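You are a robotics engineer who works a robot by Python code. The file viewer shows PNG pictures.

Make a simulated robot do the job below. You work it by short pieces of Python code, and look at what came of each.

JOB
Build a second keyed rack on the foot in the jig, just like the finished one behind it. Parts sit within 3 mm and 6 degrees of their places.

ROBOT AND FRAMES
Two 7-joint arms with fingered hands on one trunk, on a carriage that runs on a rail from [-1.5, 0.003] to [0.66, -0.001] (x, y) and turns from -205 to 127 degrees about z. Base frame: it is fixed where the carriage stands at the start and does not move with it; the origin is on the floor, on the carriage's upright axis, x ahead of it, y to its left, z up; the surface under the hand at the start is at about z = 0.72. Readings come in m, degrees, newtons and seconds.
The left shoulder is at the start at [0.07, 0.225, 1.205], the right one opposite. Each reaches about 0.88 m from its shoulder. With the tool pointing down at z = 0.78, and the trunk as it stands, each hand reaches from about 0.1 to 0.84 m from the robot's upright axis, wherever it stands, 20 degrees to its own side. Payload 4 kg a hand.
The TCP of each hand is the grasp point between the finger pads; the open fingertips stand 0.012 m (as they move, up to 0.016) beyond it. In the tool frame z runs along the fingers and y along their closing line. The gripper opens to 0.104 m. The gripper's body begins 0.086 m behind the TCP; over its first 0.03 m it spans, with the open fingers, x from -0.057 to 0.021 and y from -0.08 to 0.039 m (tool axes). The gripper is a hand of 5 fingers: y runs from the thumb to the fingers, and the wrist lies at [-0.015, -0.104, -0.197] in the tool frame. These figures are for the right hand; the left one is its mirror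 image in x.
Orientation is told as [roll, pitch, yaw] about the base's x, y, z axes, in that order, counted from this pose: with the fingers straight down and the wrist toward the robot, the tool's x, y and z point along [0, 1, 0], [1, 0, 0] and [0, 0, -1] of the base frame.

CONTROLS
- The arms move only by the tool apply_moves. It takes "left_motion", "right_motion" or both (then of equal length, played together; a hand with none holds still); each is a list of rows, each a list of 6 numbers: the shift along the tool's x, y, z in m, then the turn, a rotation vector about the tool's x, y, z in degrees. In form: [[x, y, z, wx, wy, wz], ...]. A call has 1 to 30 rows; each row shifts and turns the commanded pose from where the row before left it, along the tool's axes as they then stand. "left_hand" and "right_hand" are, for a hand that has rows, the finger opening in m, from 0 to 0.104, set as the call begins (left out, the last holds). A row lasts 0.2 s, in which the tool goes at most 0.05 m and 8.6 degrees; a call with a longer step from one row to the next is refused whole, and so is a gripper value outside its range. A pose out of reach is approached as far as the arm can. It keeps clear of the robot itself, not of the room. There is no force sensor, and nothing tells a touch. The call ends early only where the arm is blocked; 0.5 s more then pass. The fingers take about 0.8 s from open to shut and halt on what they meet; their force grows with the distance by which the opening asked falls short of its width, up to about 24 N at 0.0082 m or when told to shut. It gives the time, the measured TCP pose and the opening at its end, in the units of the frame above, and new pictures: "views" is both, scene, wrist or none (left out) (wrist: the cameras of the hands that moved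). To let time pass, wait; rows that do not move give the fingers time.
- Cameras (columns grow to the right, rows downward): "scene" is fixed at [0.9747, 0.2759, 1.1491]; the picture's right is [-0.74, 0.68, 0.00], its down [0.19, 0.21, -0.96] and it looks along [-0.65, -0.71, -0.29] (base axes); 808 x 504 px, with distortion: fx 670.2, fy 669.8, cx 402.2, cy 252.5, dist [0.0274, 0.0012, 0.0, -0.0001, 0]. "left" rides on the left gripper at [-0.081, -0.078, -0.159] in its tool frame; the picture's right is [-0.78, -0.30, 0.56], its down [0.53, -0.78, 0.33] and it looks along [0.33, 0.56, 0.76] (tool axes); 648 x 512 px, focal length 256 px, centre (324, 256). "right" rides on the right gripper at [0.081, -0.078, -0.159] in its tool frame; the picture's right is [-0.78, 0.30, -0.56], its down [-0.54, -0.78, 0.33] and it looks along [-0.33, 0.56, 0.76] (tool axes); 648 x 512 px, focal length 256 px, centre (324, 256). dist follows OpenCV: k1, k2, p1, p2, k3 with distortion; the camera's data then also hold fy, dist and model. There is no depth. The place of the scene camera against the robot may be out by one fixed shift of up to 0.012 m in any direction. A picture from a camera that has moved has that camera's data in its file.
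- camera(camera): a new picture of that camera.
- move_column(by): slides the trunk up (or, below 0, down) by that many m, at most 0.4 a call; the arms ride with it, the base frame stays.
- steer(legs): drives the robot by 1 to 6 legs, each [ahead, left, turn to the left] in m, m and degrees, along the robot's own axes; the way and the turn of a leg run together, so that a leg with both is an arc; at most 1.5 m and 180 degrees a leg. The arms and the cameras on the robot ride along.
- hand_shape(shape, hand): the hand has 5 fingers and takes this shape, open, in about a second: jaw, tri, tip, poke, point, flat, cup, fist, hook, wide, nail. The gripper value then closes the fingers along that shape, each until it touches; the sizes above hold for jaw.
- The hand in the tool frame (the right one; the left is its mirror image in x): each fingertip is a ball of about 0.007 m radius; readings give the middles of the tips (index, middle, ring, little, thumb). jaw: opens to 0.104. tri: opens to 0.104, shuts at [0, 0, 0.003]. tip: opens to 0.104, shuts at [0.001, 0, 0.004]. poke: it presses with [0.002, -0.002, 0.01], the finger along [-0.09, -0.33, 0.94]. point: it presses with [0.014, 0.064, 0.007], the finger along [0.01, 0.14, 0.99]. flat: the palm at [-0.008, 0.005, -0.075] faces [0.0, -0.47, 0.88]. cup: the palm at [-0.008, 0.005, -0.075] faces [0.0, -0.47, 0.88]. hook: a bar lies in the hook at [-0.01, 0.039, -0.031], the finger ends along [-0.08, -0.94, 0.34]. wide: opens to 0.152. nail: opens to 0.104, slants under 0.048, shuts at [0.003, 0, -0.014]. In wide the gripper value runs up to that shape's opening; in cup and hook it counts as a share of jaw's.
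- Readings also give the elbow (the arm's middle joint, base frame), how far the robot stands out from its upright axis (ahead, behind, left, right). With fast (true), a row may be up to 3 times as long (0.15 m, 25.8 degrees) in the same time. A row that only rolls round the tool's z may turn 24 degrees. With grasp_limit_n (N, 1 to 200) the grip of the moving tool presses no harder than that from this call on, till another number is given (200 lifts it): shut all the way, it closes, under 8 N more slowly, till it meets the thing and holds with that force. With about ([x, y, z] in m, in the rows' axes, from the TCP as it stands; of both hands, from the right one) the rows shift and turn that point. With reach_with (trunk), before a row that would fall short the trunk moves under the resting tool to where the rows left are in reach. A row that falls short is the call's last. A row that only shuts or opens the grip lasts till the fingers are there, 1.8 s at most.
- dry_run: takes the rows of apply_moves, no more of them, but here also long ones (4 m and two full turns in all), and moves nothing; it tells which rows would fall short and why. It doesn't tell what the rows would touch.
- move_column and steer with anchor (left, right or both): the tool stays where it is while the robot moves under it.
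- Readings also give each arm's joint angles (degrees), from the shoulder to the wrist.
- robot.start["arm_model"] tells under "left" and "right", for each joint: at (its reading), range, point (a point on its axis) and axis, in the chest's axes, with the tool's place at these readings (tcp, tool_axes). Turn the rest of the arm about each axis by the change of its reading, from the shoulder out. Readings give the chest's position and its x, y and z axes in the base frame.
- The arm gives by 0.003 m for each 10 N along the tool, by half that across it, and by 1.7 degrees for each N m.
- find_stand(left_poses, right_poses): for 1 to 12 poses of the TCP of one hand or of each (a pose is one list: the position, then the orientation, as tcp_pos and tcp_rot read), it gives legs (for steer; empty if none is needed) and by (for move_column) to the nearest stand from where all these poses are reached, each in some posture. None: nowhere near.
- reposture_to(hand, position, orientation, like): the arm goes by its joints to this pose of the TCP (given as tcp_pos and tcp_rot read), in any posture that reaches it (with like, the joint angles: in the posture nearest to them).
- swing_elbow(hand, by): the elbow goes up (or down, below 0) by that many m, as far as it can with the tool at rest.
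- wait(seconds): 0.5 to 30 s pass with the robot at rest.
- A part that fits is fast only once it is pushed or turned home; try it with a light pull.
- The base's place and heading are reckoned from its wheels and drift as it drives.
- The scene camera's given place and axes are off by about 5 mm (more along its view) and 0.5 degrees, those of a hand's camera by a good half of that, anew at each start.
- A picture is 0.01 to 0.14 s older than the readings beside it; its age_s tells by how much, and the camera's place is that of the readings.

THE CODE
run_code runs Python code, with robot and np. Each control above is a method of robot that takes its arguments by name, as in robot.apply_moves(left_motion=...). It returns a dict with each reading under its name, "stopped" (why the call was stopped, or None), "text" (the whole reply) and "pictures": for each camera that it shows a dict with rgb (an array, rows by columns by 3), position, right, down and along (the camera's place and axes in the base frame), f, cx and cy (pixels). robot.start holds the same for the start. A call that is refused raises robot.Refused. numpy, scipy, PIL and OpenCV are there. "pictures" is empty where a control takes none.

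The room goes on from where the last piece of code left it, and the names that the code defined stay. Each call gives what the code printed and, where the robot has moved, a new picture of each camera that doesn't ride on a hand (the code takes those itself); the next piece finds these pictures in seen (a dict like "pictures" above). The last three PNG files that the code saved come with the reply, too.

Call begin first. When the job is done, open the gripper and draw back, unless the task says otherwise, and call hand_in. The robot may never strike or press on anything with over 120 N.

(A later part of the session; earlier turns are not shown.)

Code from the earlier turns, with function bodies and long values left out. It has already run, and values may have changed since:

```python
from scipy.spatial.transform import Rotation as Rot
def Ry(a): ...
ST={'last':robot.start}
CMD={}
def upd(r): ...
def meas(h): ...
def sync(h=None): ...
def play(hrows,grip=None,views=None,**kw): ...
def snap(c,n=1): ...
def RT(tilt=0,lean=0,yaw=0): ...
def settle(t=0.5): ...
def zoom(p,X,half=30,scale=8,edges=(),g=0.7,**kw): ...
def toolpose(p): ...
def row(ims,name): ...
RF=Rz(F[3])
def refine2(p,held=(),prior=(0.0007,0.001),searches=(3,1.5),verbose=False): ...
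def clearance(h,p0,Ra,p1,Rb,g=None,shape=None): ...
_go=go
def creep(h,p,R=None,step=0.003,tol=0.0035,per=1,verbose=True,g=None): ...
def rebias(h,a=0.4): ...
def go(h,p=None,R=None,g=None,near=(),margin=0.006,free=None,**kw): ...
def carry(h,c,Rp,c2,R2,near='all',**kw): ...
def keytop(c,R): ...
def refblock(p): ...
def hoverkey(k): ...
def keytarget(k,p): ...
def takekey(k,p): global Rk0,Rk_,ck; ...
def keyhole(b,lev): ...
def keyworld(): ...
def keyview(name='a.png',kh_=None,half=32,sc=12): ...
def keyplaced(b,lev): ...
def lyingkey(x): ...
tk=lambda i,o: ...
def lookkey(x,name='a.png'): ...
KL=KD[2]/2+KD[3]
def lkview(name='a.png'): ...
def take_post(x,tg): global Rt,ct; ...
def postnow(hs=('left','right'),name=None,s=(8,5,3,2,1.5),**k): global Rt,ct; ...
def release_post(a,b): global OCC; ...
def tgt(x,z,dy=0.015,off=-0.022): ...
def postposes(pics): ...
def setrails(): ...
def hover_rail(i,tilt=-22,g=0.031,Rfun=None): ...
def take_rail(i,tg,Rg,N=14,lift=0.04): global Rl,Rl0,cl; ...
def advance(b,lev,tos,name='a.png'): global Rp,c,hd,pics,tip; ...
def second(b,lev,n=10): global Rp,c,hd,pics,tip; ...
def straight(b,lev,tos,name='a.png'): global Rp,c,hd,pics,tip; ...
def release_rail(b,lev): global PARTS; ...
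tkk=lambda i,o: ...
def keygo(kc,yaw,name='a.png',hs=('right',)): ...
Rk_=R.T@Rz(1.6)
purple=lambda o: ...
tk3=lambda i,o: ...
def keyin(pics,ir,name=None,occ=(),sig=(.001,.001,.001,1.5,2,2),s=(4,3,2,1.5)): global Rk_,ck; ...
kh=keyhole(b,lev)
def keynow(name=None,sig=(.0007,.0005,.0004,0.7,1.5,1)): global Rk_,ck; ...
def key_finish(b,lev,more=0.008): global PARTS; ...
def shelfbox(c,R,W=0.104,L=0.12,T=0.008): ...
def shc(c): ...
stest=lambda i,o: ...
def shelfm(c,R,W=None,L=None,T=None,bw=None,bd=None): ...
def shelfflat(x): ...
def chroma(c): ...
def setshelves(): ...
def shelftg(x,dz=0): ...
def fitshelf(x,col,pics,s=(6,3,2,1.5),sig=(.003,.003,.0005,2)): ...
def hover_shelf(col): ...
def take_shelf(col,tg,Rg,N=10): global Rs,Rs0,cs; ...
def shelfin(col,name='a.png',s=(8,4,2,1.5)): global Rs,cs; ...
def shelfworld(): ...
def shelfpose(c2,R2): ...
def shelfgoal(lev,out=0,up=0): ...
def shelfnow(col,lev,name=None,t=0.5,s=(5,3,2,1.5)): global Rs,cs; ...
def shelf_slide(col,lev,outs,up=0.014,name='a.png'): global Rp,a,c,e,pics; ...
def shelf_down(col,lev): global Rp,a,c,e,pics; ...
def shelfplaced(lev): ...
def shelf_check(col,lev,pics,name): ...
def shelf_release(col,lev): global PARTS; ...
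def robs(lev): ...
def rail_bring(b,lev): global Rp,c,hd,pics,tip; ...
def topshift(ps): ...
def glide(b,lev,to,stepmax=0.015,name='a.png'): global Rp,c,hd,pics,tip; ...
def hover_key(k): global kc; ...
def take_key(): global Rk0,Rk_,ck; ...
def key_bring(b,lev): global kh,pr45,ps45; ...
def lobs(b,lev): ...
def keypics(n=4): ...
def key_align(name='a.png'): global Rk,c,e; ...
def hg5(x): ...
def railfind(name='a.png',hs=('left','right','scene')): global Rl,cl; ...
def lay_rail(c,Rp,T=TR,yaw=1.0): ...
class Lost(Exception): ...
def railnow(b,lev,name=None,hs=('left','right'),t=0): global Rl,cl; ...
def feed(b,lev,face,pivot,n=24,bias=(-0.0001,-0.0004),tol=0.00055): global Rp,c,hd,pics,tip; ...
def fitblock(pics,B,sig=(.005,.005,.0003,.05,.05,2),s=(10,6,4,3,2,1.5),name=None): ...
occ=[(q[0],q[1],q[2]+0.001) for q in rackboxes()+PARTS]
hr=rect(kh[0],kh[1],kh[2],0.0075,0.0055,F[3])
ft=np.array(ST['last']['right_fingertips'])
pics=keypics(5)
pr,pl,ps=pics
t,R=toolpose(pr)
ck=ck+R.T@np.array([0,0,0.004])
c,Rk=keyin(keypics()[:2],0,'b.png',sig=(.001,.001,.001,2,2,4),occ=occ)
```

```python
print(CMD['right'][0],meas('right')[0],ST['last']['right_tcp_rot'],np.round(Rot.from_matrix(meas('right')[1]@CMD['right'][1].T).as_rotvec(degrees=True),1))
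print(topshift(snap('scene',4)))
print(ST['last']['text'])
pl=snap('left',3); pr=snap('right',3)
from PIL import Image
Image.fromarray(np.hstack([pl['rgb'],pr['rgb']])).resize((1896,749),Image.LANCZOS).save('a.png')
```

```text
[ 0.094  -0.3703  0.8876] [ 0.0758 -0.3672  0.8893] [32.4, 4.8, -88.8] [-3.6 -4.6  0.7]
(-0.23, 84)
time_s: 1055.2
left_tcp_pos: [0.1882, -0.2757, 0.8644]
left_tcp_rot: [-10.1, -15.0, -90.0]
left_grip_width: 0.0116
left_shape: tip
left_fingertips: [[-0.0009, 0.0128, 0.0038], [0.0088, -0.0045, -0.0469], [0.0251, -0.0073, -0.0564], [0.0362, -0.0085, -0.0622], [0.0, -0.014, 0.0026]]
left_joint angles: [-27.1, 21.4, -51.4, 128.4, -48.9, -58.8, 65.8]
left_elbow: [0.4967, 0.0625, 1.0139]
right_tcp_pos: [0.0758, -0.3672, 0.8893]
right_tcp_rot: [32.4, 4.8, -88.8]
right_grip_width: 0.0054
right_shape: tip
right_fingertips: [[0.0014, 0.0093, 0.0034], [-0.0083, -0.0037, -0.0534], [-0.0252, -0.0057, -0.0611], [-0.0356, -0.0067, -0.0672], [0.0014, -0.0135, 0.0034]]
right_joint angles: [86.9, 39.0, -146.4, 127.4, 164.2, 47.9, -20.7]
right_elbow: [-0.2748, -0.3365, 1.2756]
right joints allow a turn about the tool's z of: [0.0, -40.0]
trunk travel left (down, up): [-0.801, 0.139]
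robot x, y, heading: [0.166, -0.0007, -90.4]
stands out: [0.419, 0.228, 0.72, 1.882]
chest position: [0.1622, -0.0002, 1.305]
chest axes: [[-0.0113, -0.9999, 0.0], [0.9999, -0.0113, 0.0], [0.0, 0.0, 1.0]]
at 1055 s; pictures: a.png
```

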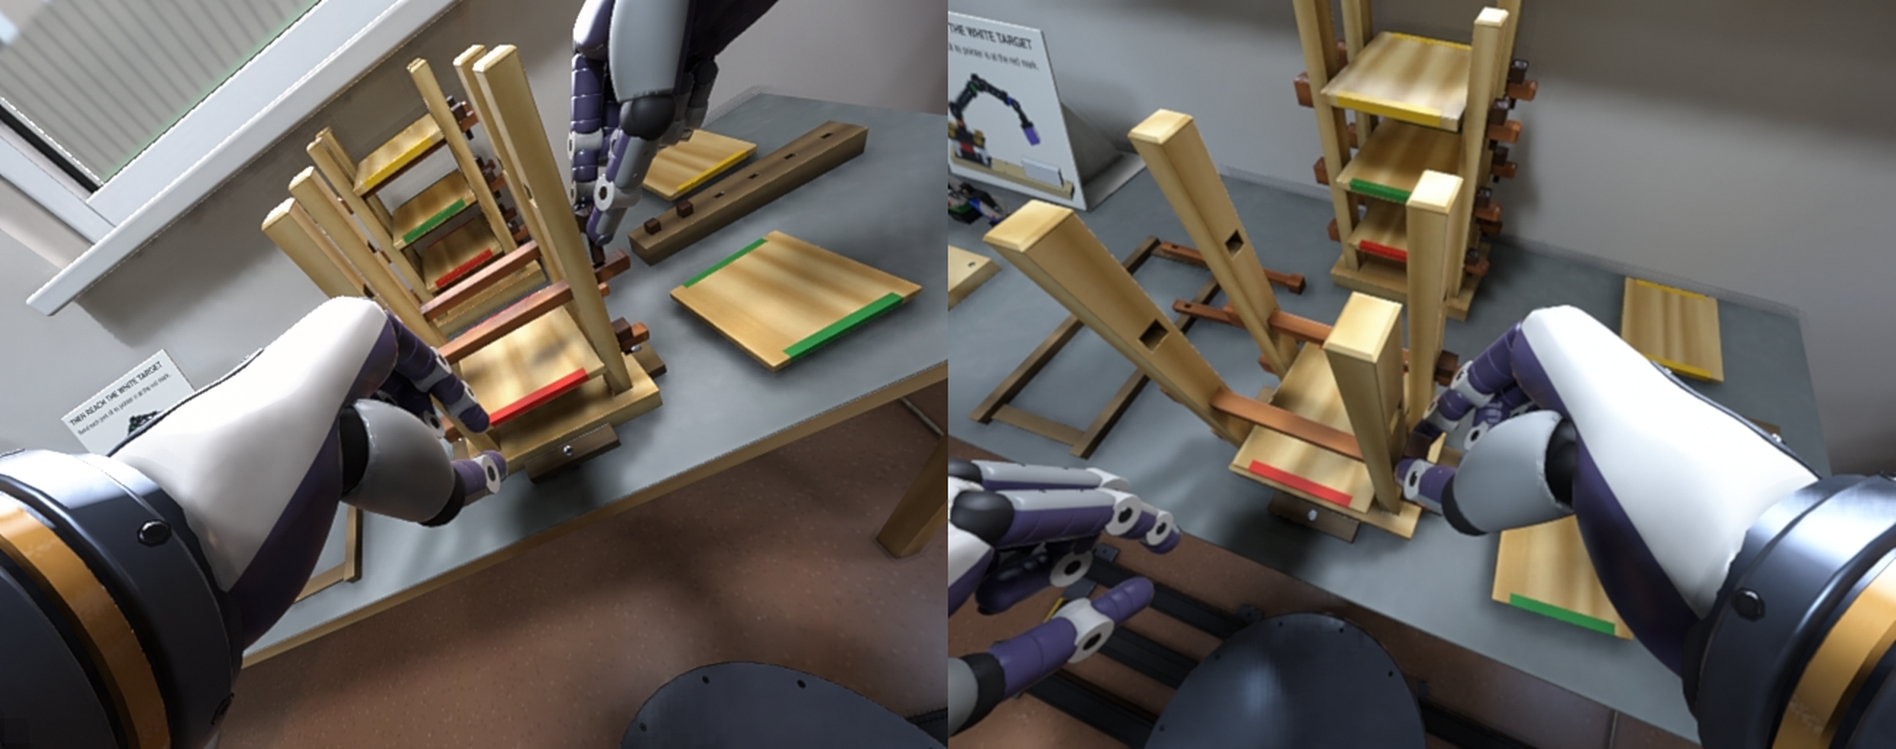

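```python
m0=meas('right')[0].copy(); sync('right')
_go('right',CMD['right'][0]+[-0.012,0,0.002],step=0.004); settle(); print((meas('right')[0]-m0)*1000)
print([j['range'] for j in robot.start['arm_model']['right']['joints']] if 'joints' in robot.start['arm_model']['right'] else robot.start['arm_model']['right'])
print(ST['last']['text'])
```

```text
right at [ 0.0641 -0.3665  0.8921] [32.4, 4.7, -88.8] err mm [0.3 0.7 0.8] deg [-0.1 -0.  -0. ] w 0.0043
[-11.6   0.6   2.7]
{'at': [-0.52, 137.22, -46.16, 122.62, 50.93, 4.89, 69.77], 'range': [[-66.0, 170.0], [-23.0, 147.0], [-147.0, 147.0], [2.0, 144.0], [-164.0, 164.0], [-115.0, 115.0], [-172.0, 172.0]], 'point': [[0.07, -0.155, 0.0], [0.07, -0.225, 0.0], [0.0707, -0.2943, 0.0749], [0.086, -0.4665, 0.2396], [0.1525, -0.4918, 0.1633], [0.2778, -0.5092, -0.0137], [0.3109, -0.5092, -0.0576]], 'axis': [[0.0, -1.0, 0.0], [-1.0, 0.0, 0.0091], [0.0067, -0.6792, 0.734], [0.7256, 0.5084, 0.4638], [0.5759, -0.0798, -0.8136], [0.7497, -0.3453, 0.5646], [0.6016, 0.0002, -0.7988]], 'slides': [False, False, False, False, False, False, False], 'tcp': [0.3822, -0.4942, -0.211], 'tool_axes': [[-0.0005, 1.0, -0.0001], [1.0, 0.0005, -0.0002], [-0.0002, -0.0001, -1.0]]}
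time_s: 1057.0
left_tcp_pos: [0.1881, -0.2756, 0.8644]
left_tcp_rot: [-10.1, -15.0, -90.0]
left_grip_width: 0.0116
left_shape: tip
left_fingertips: [[-0.0009, 0.0128, 0.0038], [0.0088, -0.0045, -0.0469], [0.0251, -0.0073, -0.0564], [0.0362, -0.0085, -0.0622], [0.0, -0.014, 0.0026]]
left_joint angles: [-27.1, 21.4, -51.4, 128.7, -48.8, -59.0, 65.5]
left_elbow: [0.4982, 0.0611, 1.0134]
right_tcp_pos: [0.0642, -0.3666, 0.892]
right_tcp_rot: [32.4, 4.8, -88.8]
right_grip_width: 0.0055
right_shape: tip
right_fingertips: [[0.0014, 0.0093, 0.0034], [-0.0083, -0.0037, -0.0534], [-0.0252, -0.0057, -0.0611], [-0.0356, -0.0067, -0.0672], [0.0009, -0.0135, 0.0026]]
right_joint angles: [88.0, 41.7, -147.0, 128.4, 163.5, 46.4, -21.7]
right_elbow: [-0.2866, -0.3262, 1.2803]
trunk travel left (down, up): [-0.801, 0.139]
robot x, y, heading: [0.166, -0.0007, -90.4]
stands out: [0.419, 0.228, 0.72, 1.882]
chest position: [0.1618, 0.0003, 1.3042]
chest axes: [[-0.0113, -0.9999, 0.0], [0.9999, -0.0113, 0.0], [0.0, 0.0, 1.0]]
at 1057 s; pictures: scene
```

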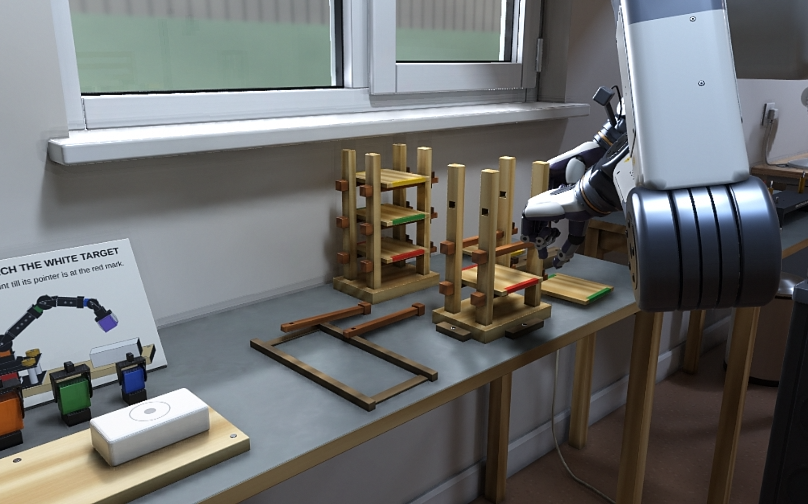

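```python
_go('right',CMD['right'][0]+[-0.02,0,0.005],step=0.005,quiet=True)
r=upd(robot.swing_elbow(hand='right',by=-0.1)); print(r['text'])
```

```text
time_s: 1059.0
left_tcp_pos: [0.1881, -0.2756, 0.8644]
left_tcp_rot: [-10.1, -15.0, -90.0]
left_grip_width: 0.0116
left_shape: tip
left_fingertips: [[-0.0009, 0.0128, 0.0038], [0.0088, -0.0045, -0.0469], [0.0251, -0.0073, -0.0564], [0.0362, -0.0085, -0.0622], [0.0, -0.014, 0.0026]]
left_joint angles: [-27.1, 21.4, -51.4, 128.5, -48.9, -58.8, 65.7]
left_elbow: [0.493, 0.0628, 1.0146]
right_tcp_pos: [0.0452, -0.3674, 0.8969]
right_tcp_rot: [32.0, 5.1, -88.7]
right_grip_width: 0.0046
right_shape: tip
right_fingertips: [[0.0014, 0.0093, 0.0034], [-0.0083, -0.0037, -0.0534], [-0.0252, -0.0057, -0.0611], [-0.0356, -0.0067, -0.0672], [0.0009, -0.0135, 0.0026]]
right_joint angles: [89.0, 46.6, -147.2, 128.9, 163.5, 42.8, -24.8]
right_elbow: [-0.3078, -0.3037, 1.2821]
right hand out of reach, approached as far as the arm can: row 1
trunk travel left (down, up): [-0.801, 0.139]
robot x, y, heading: [0.166, -0.0007, -90.4]
stands out: [0.419, 0.228, 0.72, 1.882]
chest position: [0.1611, -0.0009, 1.3066]
chest axes: [[-0.0113, -0.9999, 0.0001], [0.9999, -0.0113, 0.0001], [-0.0001, 0.0001, 1.0]]
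at 1059 s; pictures: scene
```

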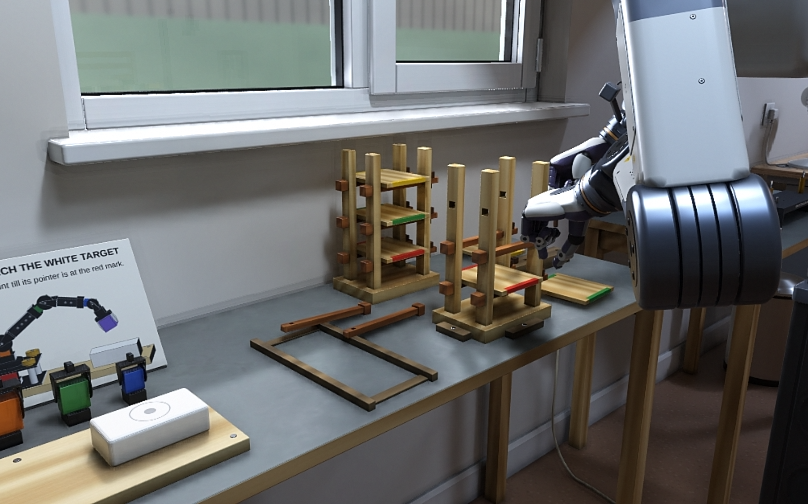

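```python
sync('right')
from scipy.optimize import least_squares
AM=robot.start['arm_model']
def afk(h,q):
    m=AM[h]; P=np.array(m['point']); A=np.array(m['axis']); d=np.radians(np.array(q)-np.array(m['at']))
    R=np.eye(3); t=np.zeros(3); el=None
    for i in range(7):
        Ri=Rot.from_rotvec(A[i]/np.linalg.norm(A[i])*d[i]).as_matrix(); ti=P[i]-Ri@P[i]
        if i==3: el=R@P[3]+t
        t=R@ti+t; R=R@Ri
    return R@np.array(m['tcp'])+t,R@np.array(m['tool_axes']).T,el
def chest():
    r=ST['last']; return np.array(r['chest position'] if 'chest position' in r else r['chest_position']),np.array(r['chest axes'] if 'chest axes' in r else r['chest_axes']).T
print([k for k in ST['last'].keys()])
cp,cR=chest(); q=ST['last']['right_joint angles']; p,R,el=afk('right',q); print(cp+cR@p,cp+cR@el,np.round(Rot.from_matrix(cR@R@meas('right')[1].T).as_rotvec(degrees=True),2))
def aik(h,p,R,q0,dz=0,w=1.0):
    cp,cR=chest(); cp=cp+[0,0,dz]; pl=cR.T@(p-cp); Rl_=cR.T@R; rg=np.array(AM[h]['range'])
    def res(q):
        a,B,_=afk(h,q); m=np.minimum(q-rg[:,0],rg[:,1]-q)
        return np.r_[(a-pl)*1000,Rot.from_matrix(B@Rl_.T).as_rotvec(degrees=True)*3,w*0.5*np.exp(-m/12)]
    s=least_squares(res,np.array(q0,float)); q=s.x; m=np.minimum(q-rg[:,0],rg[:,1]-q)
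    return q,m.min(),np.abs(s.fun[:6]).max(),cp+cR@afk(h,q)[2]
for L,bb in ((1,1),(2,1),(2,-1)):
  tp=keyhole(bb,L)+[0,0,0.028]
  for tilt in (28,35):
    for dz in (0,0.06,0.12):
        q1,m,er,el=aik('right',tp,RT(tilt),q,dz); print(L,bb,tilt,dz,np.round(q1),round(m,1),round(er,2),np.round(el,2))
```

```text
['stopped', 'text', 'time_s', 'left_tcp_pos', 'left_tcp_rot', 'left_grip_width', 'left_shape', 'left_fingertips', 'left_joint angles', 'left_elbow', 'right_tcp_pos', 'right_tcp_rot', 'right_grip_width', 'right_shape', 'right_fingertips', 'right_joint angles', 'right_elbow', 'right hand out of reach, approached as far as the arm can', 'trunk travel left (down, up)', 'robot x, y, heading', 'stands out', 'chest position', 'chest axes', 'pictures']
[ 0.0449 -0.3678  0.8982] [-0.307  -0.3067  1.2856] [ 0.13 -0.11  0.  ]
1 1 28 0 [  80.   39. -140.  129.  167.   58.  -31.] -3.0 0.02 [-0.27 -0.33  1.24]
1 1 28 0.06 [  66.   41. -132.  119.  161.   54.  -34.] 2.6 0.01 [-0.28 -0.31  1.25]
1 1 28 0.12 [  54.   40. -124.  108.  155.   49.  -35.] 8.5 0.0 [-0.27 -0.28  1.26]
1 1 35 0 [  73.   47. -134.  127.  159.   50.  -30.] 5.3 0.0 [-0.3  -0.29  1.22]
1 1 35 0.06 [  60.   46. -126.  117.  152.   46.  -30.] 11.6 0.0 [-0.3  -0.27  1.23]
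1 1 35 0.12 [  48.   44. -118.  105.  146.   41.  -29.] 18.5 0.0 [-0.29 -0.25  1.25]
2 1 28 0 [  99.   33. -150.  139.  173.   61.  -21.] -9.1 0.05 [-0.24 -0.36  1.34]
2 1 28 0.06 [  82.   39. -141.  130.  168.   59.  -30.] -3.8 0.02 [-0.27 -0.34  1.31]
2 1 28 0.12 [  68.   40. -133.  121.  162.   55.  -34.] 1.9 0.01 [-0.28 -0.31  1.31]
2 1 35 0 [  91.   45. -143.  137.  166.   54.  -26.] -1.7 0.01 [-0.3  -0.32  1.29]
2 1 35 0.06 [  75.   47. -135.  129.  160.   51.  -29.] 4.4 0.01 [-0.3  -0.3   1.29]
2 1 35 0.12 [  61.   46. -127.  118.  153.   47.  -30.] 10.8 0.0 [-0.3  -0.28  1.3 ]
2 -1 28 0 [ 108.   25. -154.  129.  174.   48.  -10.] -9.8 0.05 [-0.21 -0.37  1.38]
2 -1 28 0.06 [  93.   30. -148.  121.  170.   49.  -18.] -6.3 0.03 [-0.23 -0.37  1.37]
2 -1 28 0.12 [  79.   33. -141.  112.  166.   47.  -23.] -1.7 0.01 [-0.24 -0.35  1.36]
2 -1 35 0 [ 100.   37. -148.  128.  167.   44.  -15.] -3.3 0.02 [-0.27 -0.34  1.34]
2 -1 35 0.06 [  86.   39. -141.  120.  162.   43.  -19.] 1.7 0.01 [-0.27 -0.33  1.33]
2 -1 35 0.12 [  72.   40. -133.  110.  156.   40.  -21.] 7.6 0.0 [-0.27 -0.32  1.33]
at 1059 s; pictures: none, as the robot has not moved
```

```python
r=upd(robot.move_column(by=0.11,anchor='both')); print(r['text']); settle(); sync()
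pics=keypics(4); print([np.round(p.get('dcorr',np.zeros(6))[:3]*1000,1) for p in pics])
c,Rk=keyin(pics[:2],0,'a.png',sig=(.001,.001,.001,2,2,4),occ=occ)
```

```text
time_s: 1061.2
left_tcp_pos: [0.1886, -0.2755, 0.8637]
left_tcp_rot: [-10.1, -15.0, -90.0]
left_grip_width: 0.0116
left_shape: tip
left_fingertips: [[-0.0009, 0.0128, 0.0038], [0.0088, -0.0045, -0.0469], [0.0251, -0.0073, -0.0564], [0.0362, -0.0085, -0.0622], [0.0, -0.014, 0.0026]]
left_joint angles: [-25.5, 19.4, -49.0, 107.8, -57.8, -45.8, 82.2]
left_elbow: [0.4849, 0.055, 1.1115]
right_tcp_pos: [0.0442, -0.3684, 0.897]
right_tcp_rot: [32.0, 5.1, -88.7]
right_grip_width: 0.0042
right_shape: tip
right_fingertips: [[0.0014, 0.0093, 0.0034], [-0.0083, -0.0037, -0.0534], [-0.0252, -0.0057, -0.0611], [-0.0356, -0.0067, -0.0672], [0.0009, -0.0135, 0.0026]]
right_joint angles: [69.6, 41.5, -140.5, 110.6, 150.7, 40.7, -17.2]
right_elbow: [-0.2833, -0.3086, 1.3115]
trunk travel left (down, up): [-0.911, 0.029]
robot x, y, heading: [0.166, -0.0007, -90.4]
stands out: [0.42, 0.228, 0.72, 1.882]
chest position: [0.1617, -0.0001, 1.4131]
chest axes: [[-0.0113, -0.9999, 0.0], [0.9999, -0.0113, 0.0], [0.0, 0.0, 1.0]]
[array([-1.2,  1.3, -0.6]), array([-0.9,  0. , -0.2]), array([ 0.1,  0. , -0. ])]
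[10, 19] in hand [ 3.5 -2.7  3.7] rot [-1.1 -2.3  0.8]
at 1062 s; pictures: scene, a.png
```

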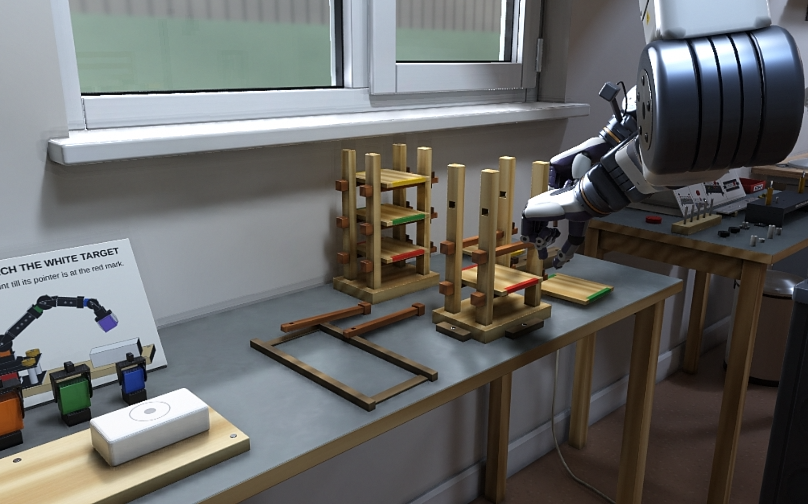

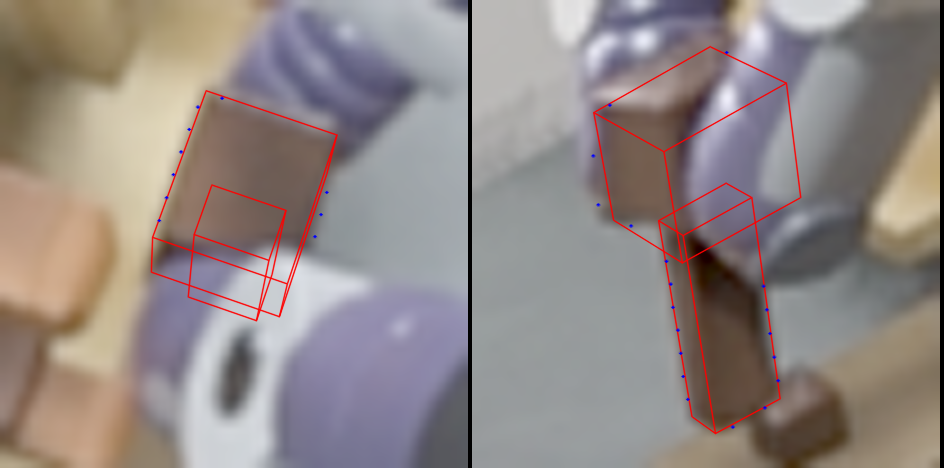

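```python
_play0=play
def play(hrows,grip=None,views=None,**kw):
    r=_play0(hrows,grip,views,**kw)
    if not r['stopped'] and 'out of reach' in r['text']: r['stopped']='out of reach'
    return r
print(key_align()); print(CMD['right'][0]-meas('right')[0],ST['last']['right_joint angles'],ST['last']['right_fingertips'])
```

```text
[12, 20, 5] in hand [ 4.1 -2.8  4.1] rot [ 0.7 -3.7 -0.2]
tip-hole [-19.    1.4   5. ]
[12, 12] tip-hole [-1.3 -0.2  2.8] model [-2.  -0.1  2.8] rot [-0.1 -1.8 -1. ] dc [-0.9  1.1  0.3]
[13, 12] tip-hole [-0.9 -0.1  3.4] model [-1.5 -0.   3.4] rot [-0.1 -1.9 -0.7] dc [-0.4  0.4 -0.6]
[15, 6] tip-hole [ 0.6 -0.4  2.7] model [-0.1 -0.1  2.6] rot [-0.2 -2.  -0.9] dc [-0.6  1.6 -0. ]
[14, 4] tip-hole [ 1.6 -0.8  2.3] model [ 0.5 -0.4  2.2] rot [-0.3 -2.9 -0.7] dc [-0.7  0.1 -0. ]
[14, 11] tip-hole [-0.2 -0.2  1.5] model [-0.9  0.1  1.4] rot [-0.2 -1.9 -0.9] dc [-1.   0.4 -0.3]
True
[-0.0011 -0.0008  0.0011] [63.6, 38.6, -132.8, 109.9, 160.9, 45.4, -27.8] [[0.0014, 0.0093, 0.0034], [-0.0083, -0.0037, -0.0534], [-0.0252, -0.0057, -0.0611], [-0.0356, -0.0067, -0.0672], [0.0009, -0.0135, 0.0026]]
at 1066 s; pictures: scene, b.png, a.png
```

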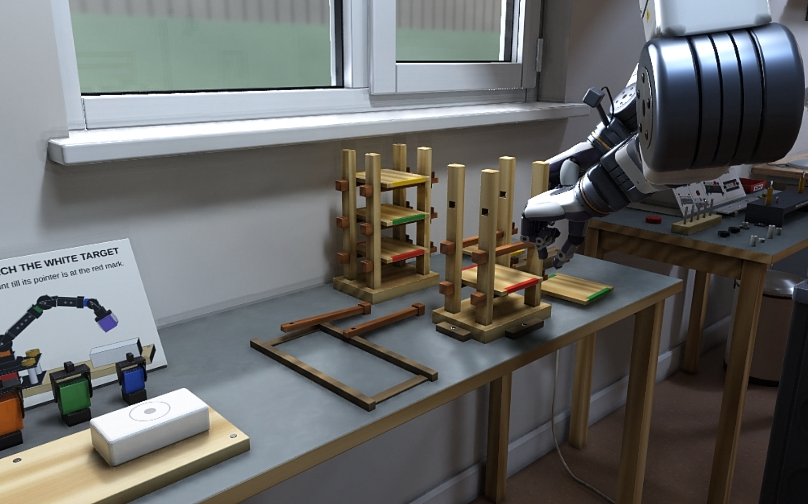

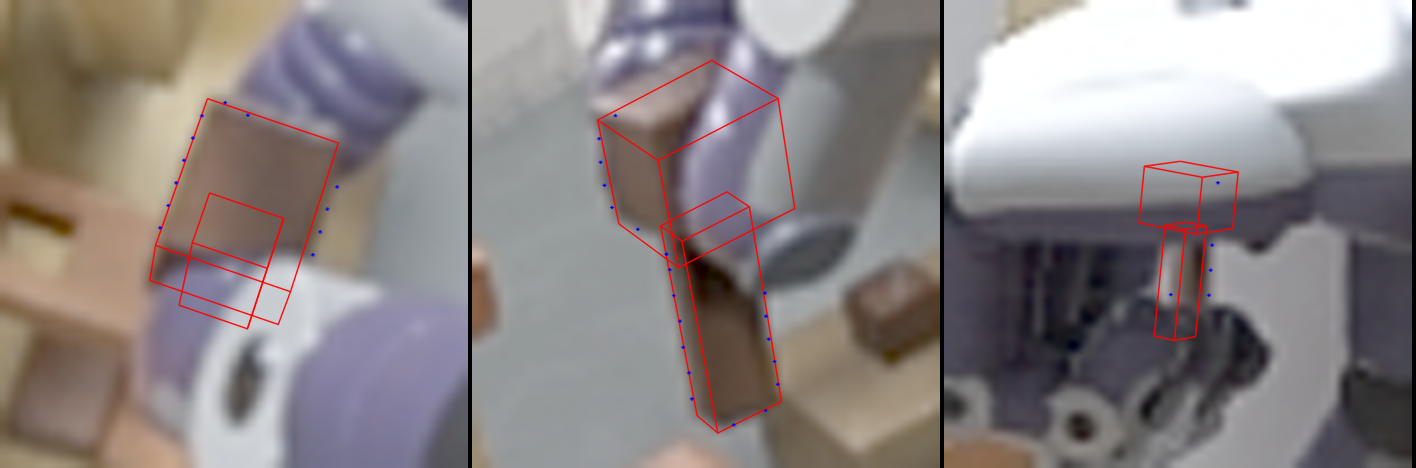

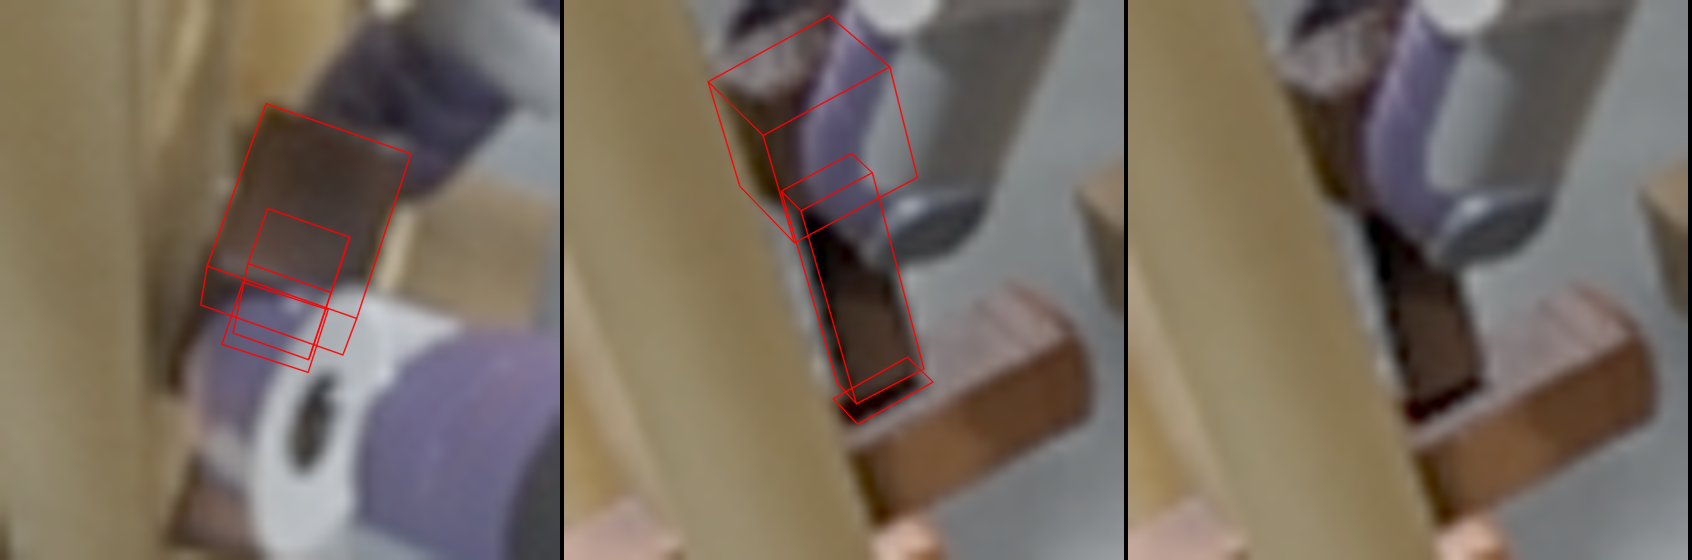

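```python
creep('right',CMD['right'][0]+[0.0003,0.0001,-0.0045],step=0.0015)
c,Rk,e=keynow('a.png',sig=(.0007,.0005,.0012,0.7,1.5,1)); print(ST['last']['right_fingertips'])
```

```text
creep ok cmd [ 0.0737 -0.3692  0.885 ] meas [ 0.0738 -0.3686  0.8852] [29.4, 5.4, -91.0] lag mm [-0.7 -0.9 -0.6  0.1]
[15, 13] tip-hole [-0.6 -0.1 -1.1] model [-1.5  0.  -2.1] rot [-0.3 -2.2 -0.9] dc [-0.5  0.4 -0.3]
[[0.0014, 0.0093, 0.0034], [-0.0083, -0.0037, -0.0534], [-0.0252, -0.0057, -0.0611], [-0.0356, -0.0067, -0.0672], [0.0009, -0.0135, 0.0026]]
at 1068 s; pictures: scene, a.png
```

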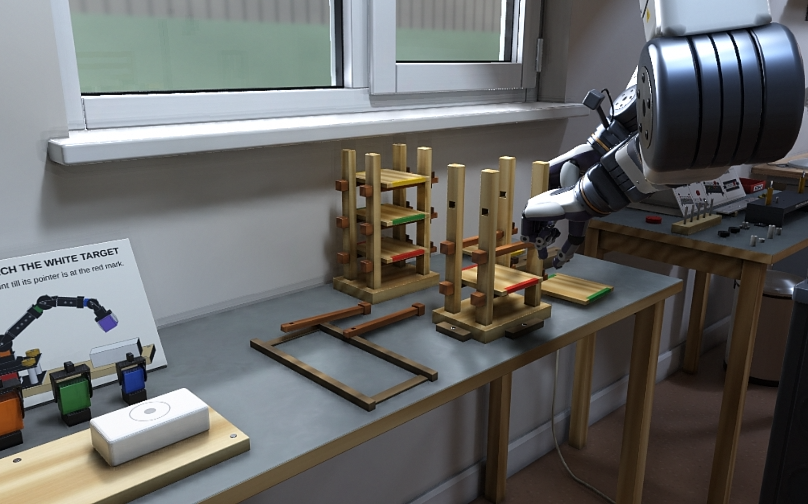

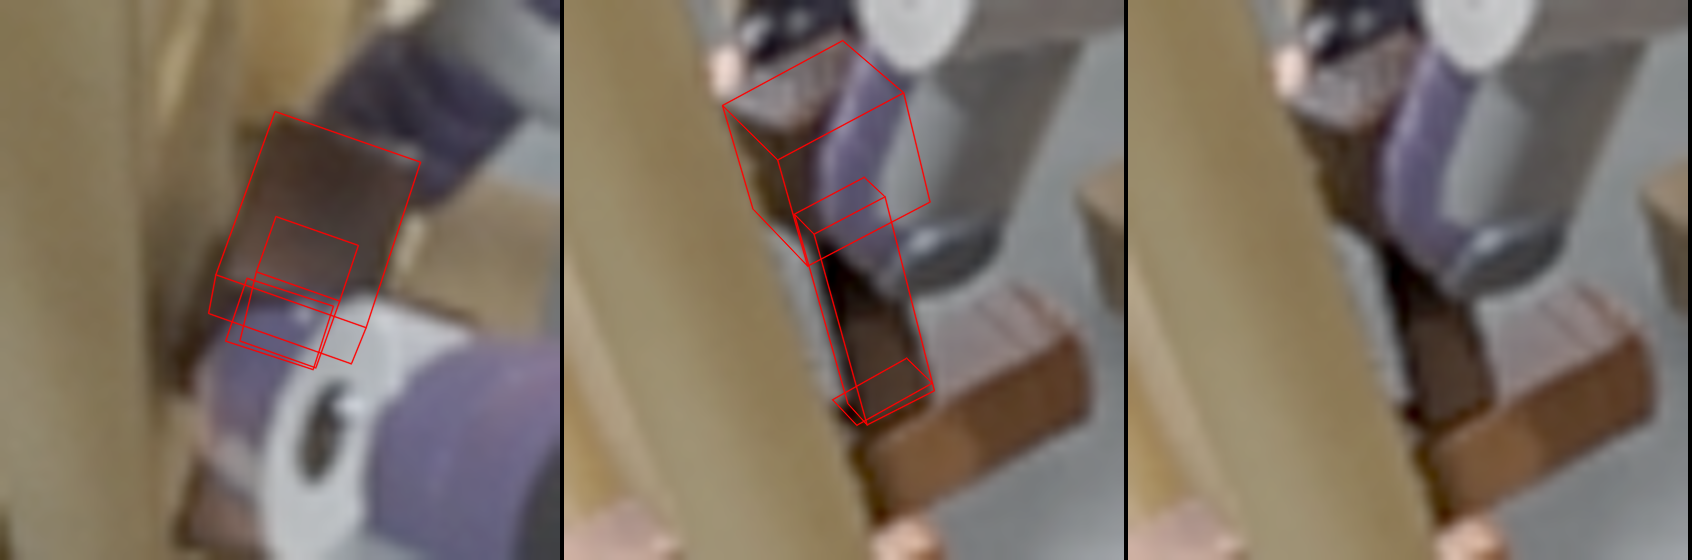

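```python
pl=refine2(snap('left',2)); tp=c-KL*Rk[:,2]; u=pl['position']-tp; u/=u[2]; print(u,(tp+u*(kh[2]-tp[2])-kh)*1000)
_go('right',CMD['right'][0]+[0,0,0.0015],quiet=True)
_go('right',CMD['right'][0]+[0.0003,-0.0014,0],quiet=True)
c,Rk,e=keynow('b.png',sig=(.0007,.0005,.0012,0.7,1.5,1))
creep('right',CMD['right'][0]+[0,0,-0.003],step=0.0015)
c,Rk,e=keynow('a.png',sig=(.0007,.0005,.0012,0.7,1.5,1)); print(ST['last']['right_fingertips'])
```

```text
[0.3689 1.3997 1.    ] [-0.2101  1.4785  0.    ]
[12, 12] tip-hole [-0.2 -0.6  0.1] model [-1.2 -0.5 -1.2] rot [-0.1 -2.5 -0.7] dc [-1.1  0.9  0.5]
creep ok cmd [ 0.074  -0.3706  0.8835] meas [ 0.0734 -0.3705  0.8835] [29.4, 5.4, -91.0] lag mm [-0.6 -0. ]
[9, 9] tip-hole [-0.7 -1.8 -3. ] model [-1.6 -1.5 -3.9] rot [-0.2 -2.8 -0.9] dc [-0.5  1.   0.3]
[[0.0014, 0.0093, 0.0034], [-0.0083, -0.0037, -0.0534], [-0.0252, -0.0057, -0.0611], [-0.0356, -0.0067, -0.0672], [0.0011, -0.0115, 0.0033]]
at 1071 s; pictures: scene, b.png, a.png
```

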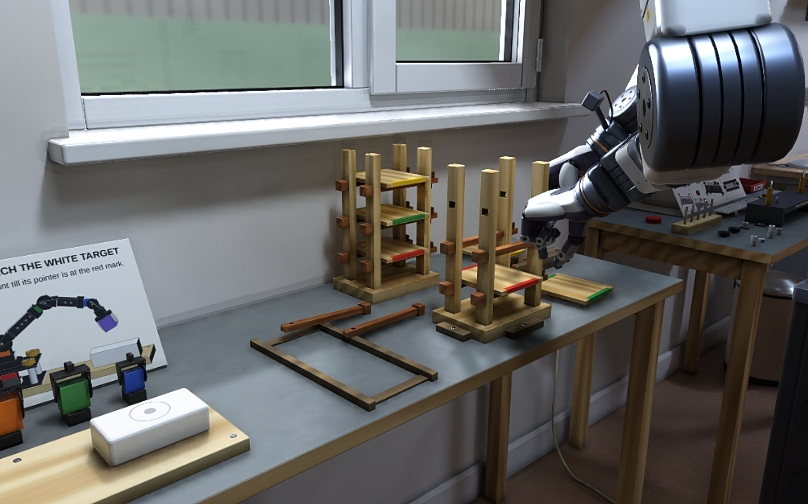

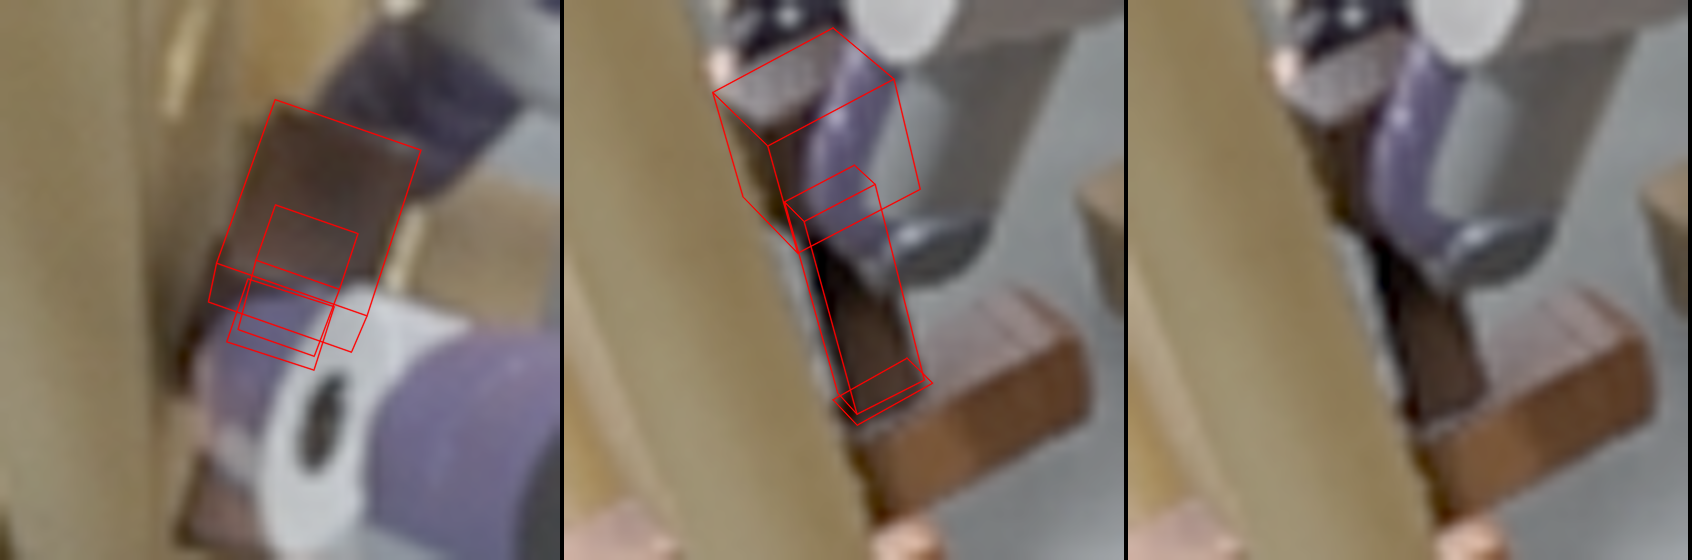

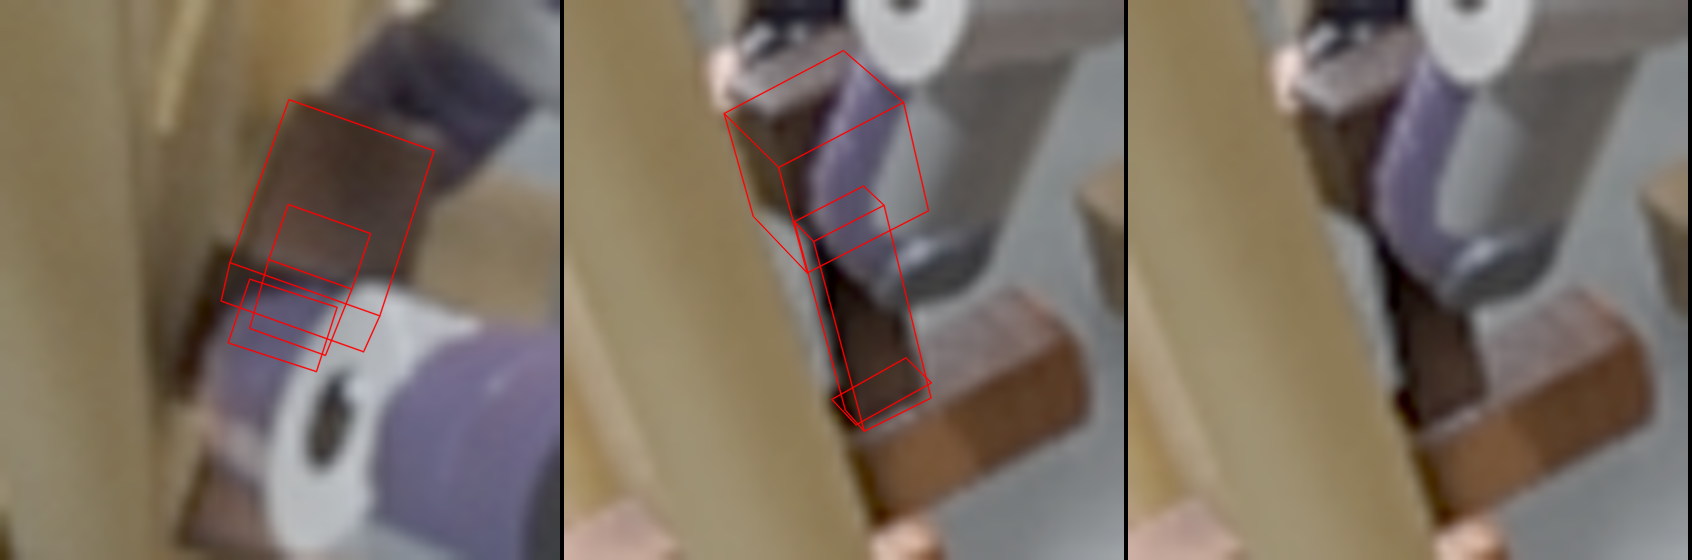

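```python
_go('right',CMD['right'][0]+[0,0,0.003],step=0.0015,quiet=True)
_go('right',CMD['right'][0]+[0.0009,0.0002,0],quiet=True)
def keyclose(name='a.png'):
    pl=refine2(snap('left',6)); 
    row([zoom(pl,kh+[0,0,0.003],14,30,hr,g=0.5),zoom(pl,kh+[0,0,0.003],14,30,g=0.5)],name); return pl
c,Rk,e=keynow('b.png',sig=(.0007,.0005,.0015,0.7,1.5,1)); pl=keyclose(); print(ST['last']['right_fingertips'])
```

```text
[10, 10] tip-hole [ 0.1 -1.5 -0.5] model [-0.8 -1.1 -1.2] rot [-0.1 -2.9 -0.8] dc [-0.7  1.1 -0.1]
[[0.0017, 0.0103, 0.0042], [-0.0074, -0.003, -0.053], [-0.0252, -0.0057, -0.0611], [-0.0356, -0.0067, -0.0672], [-0.0004, -0.0118, 0.0027]]
at 1072 s; pictures: scene, b.png, a.png
```

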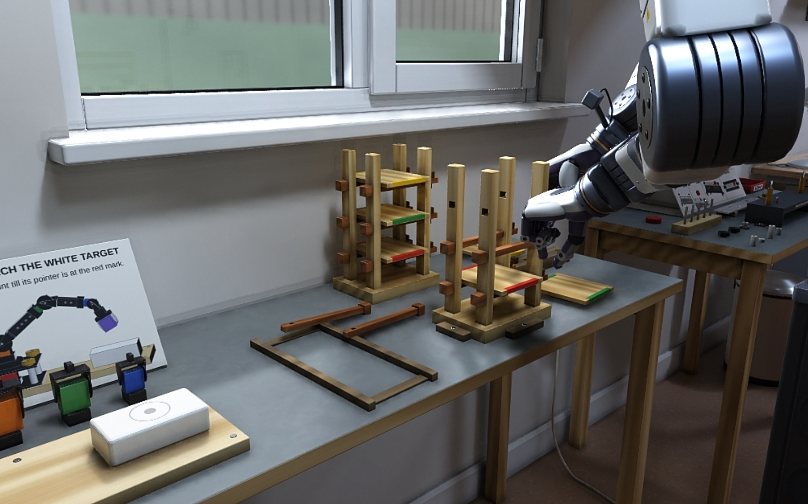

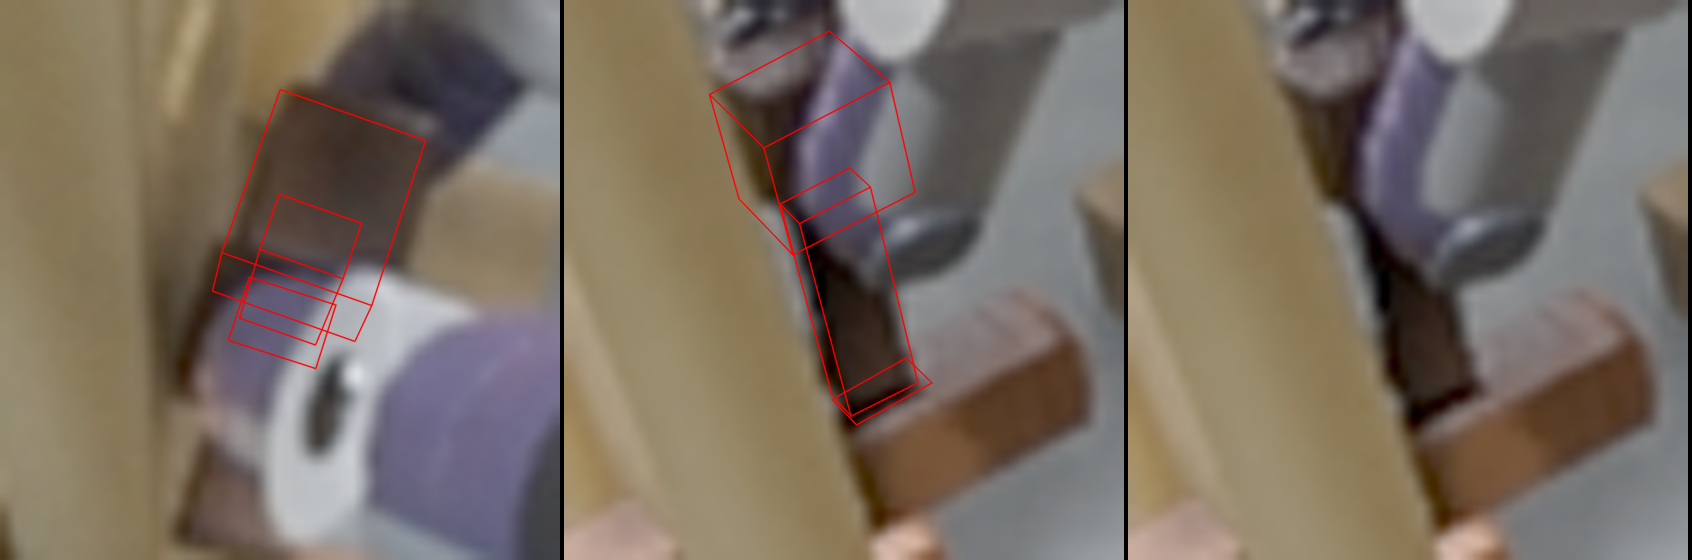

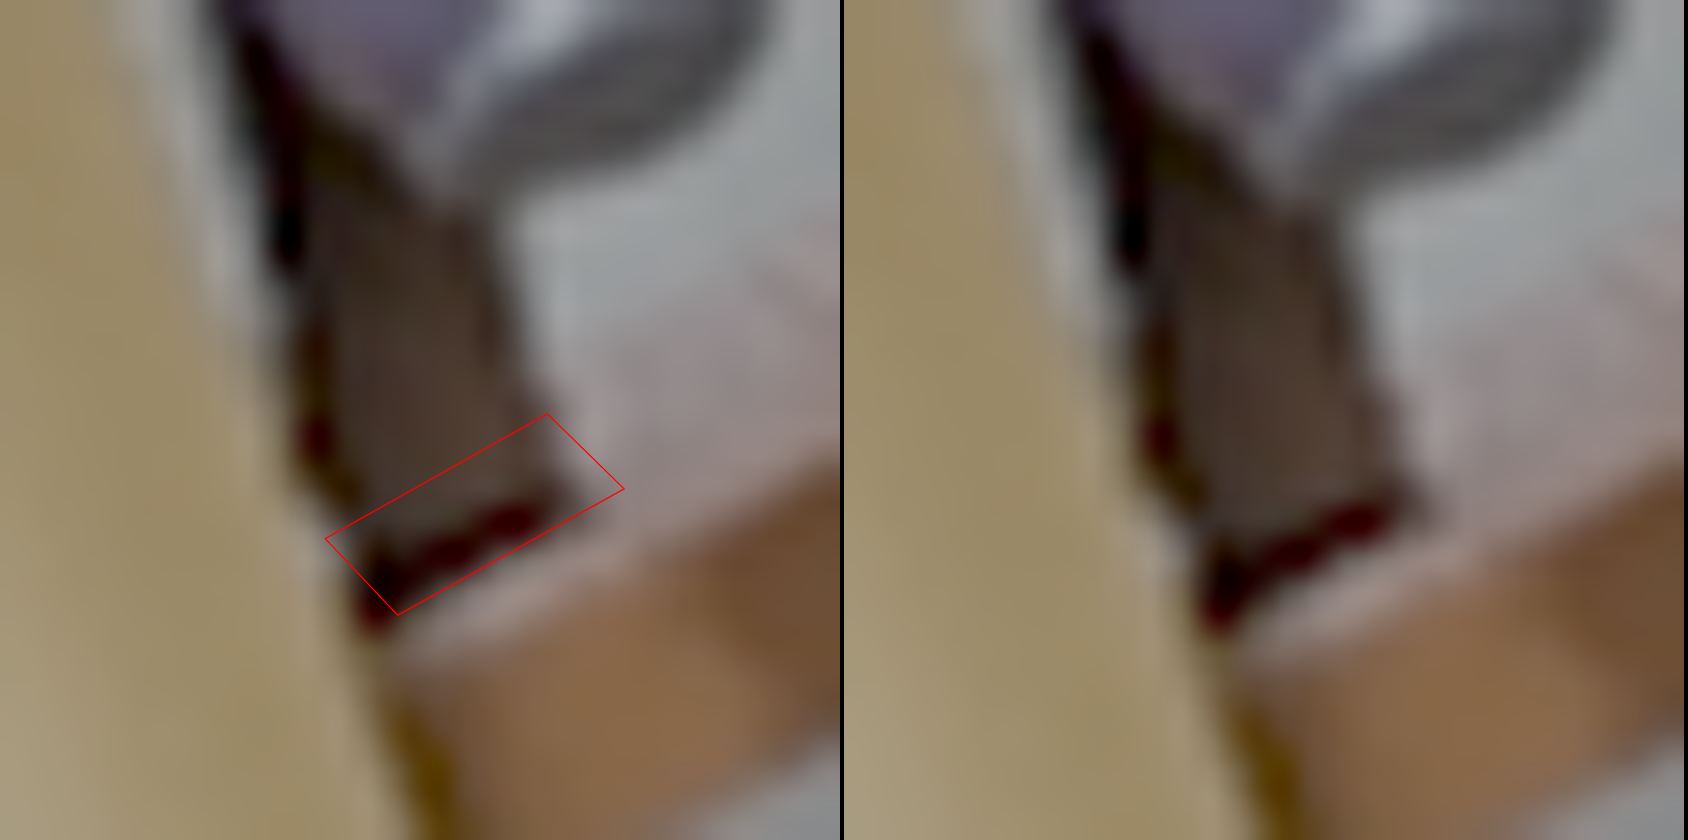

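```python
ims=[]
for i in range(3):
    _go('right',CMD['right'][0]+[0,0,-0.0013],quiet=True); pl=refine2(snap('left',4)); ims.append(zoom(pl,kh+[0,0,0.012],28,11,hr,g=0.5)); print(meas('right')[0],ST['last']['right_fingertips'][0],ST['last']['right_fingertips'][4])
row(ims,'a.png')
```

```text
[ 0.0745 -0.3698  0.8849] [0.0017, 0.0103, 0.0042] [-0.0004, -0.0118, 0.0027]
[ 0.0747 -0.3709  0.8833] [0.0017, 0.0103, 0.0042] [0.0004, -0.0122, 0.0032]
[ 0.0746 -0.371   0.883 ] [0.0017, 0.0103, 0.0042] [0.0004, -0.0122, 0.0032]
at 1073 s; pictures: scene, a.png
```

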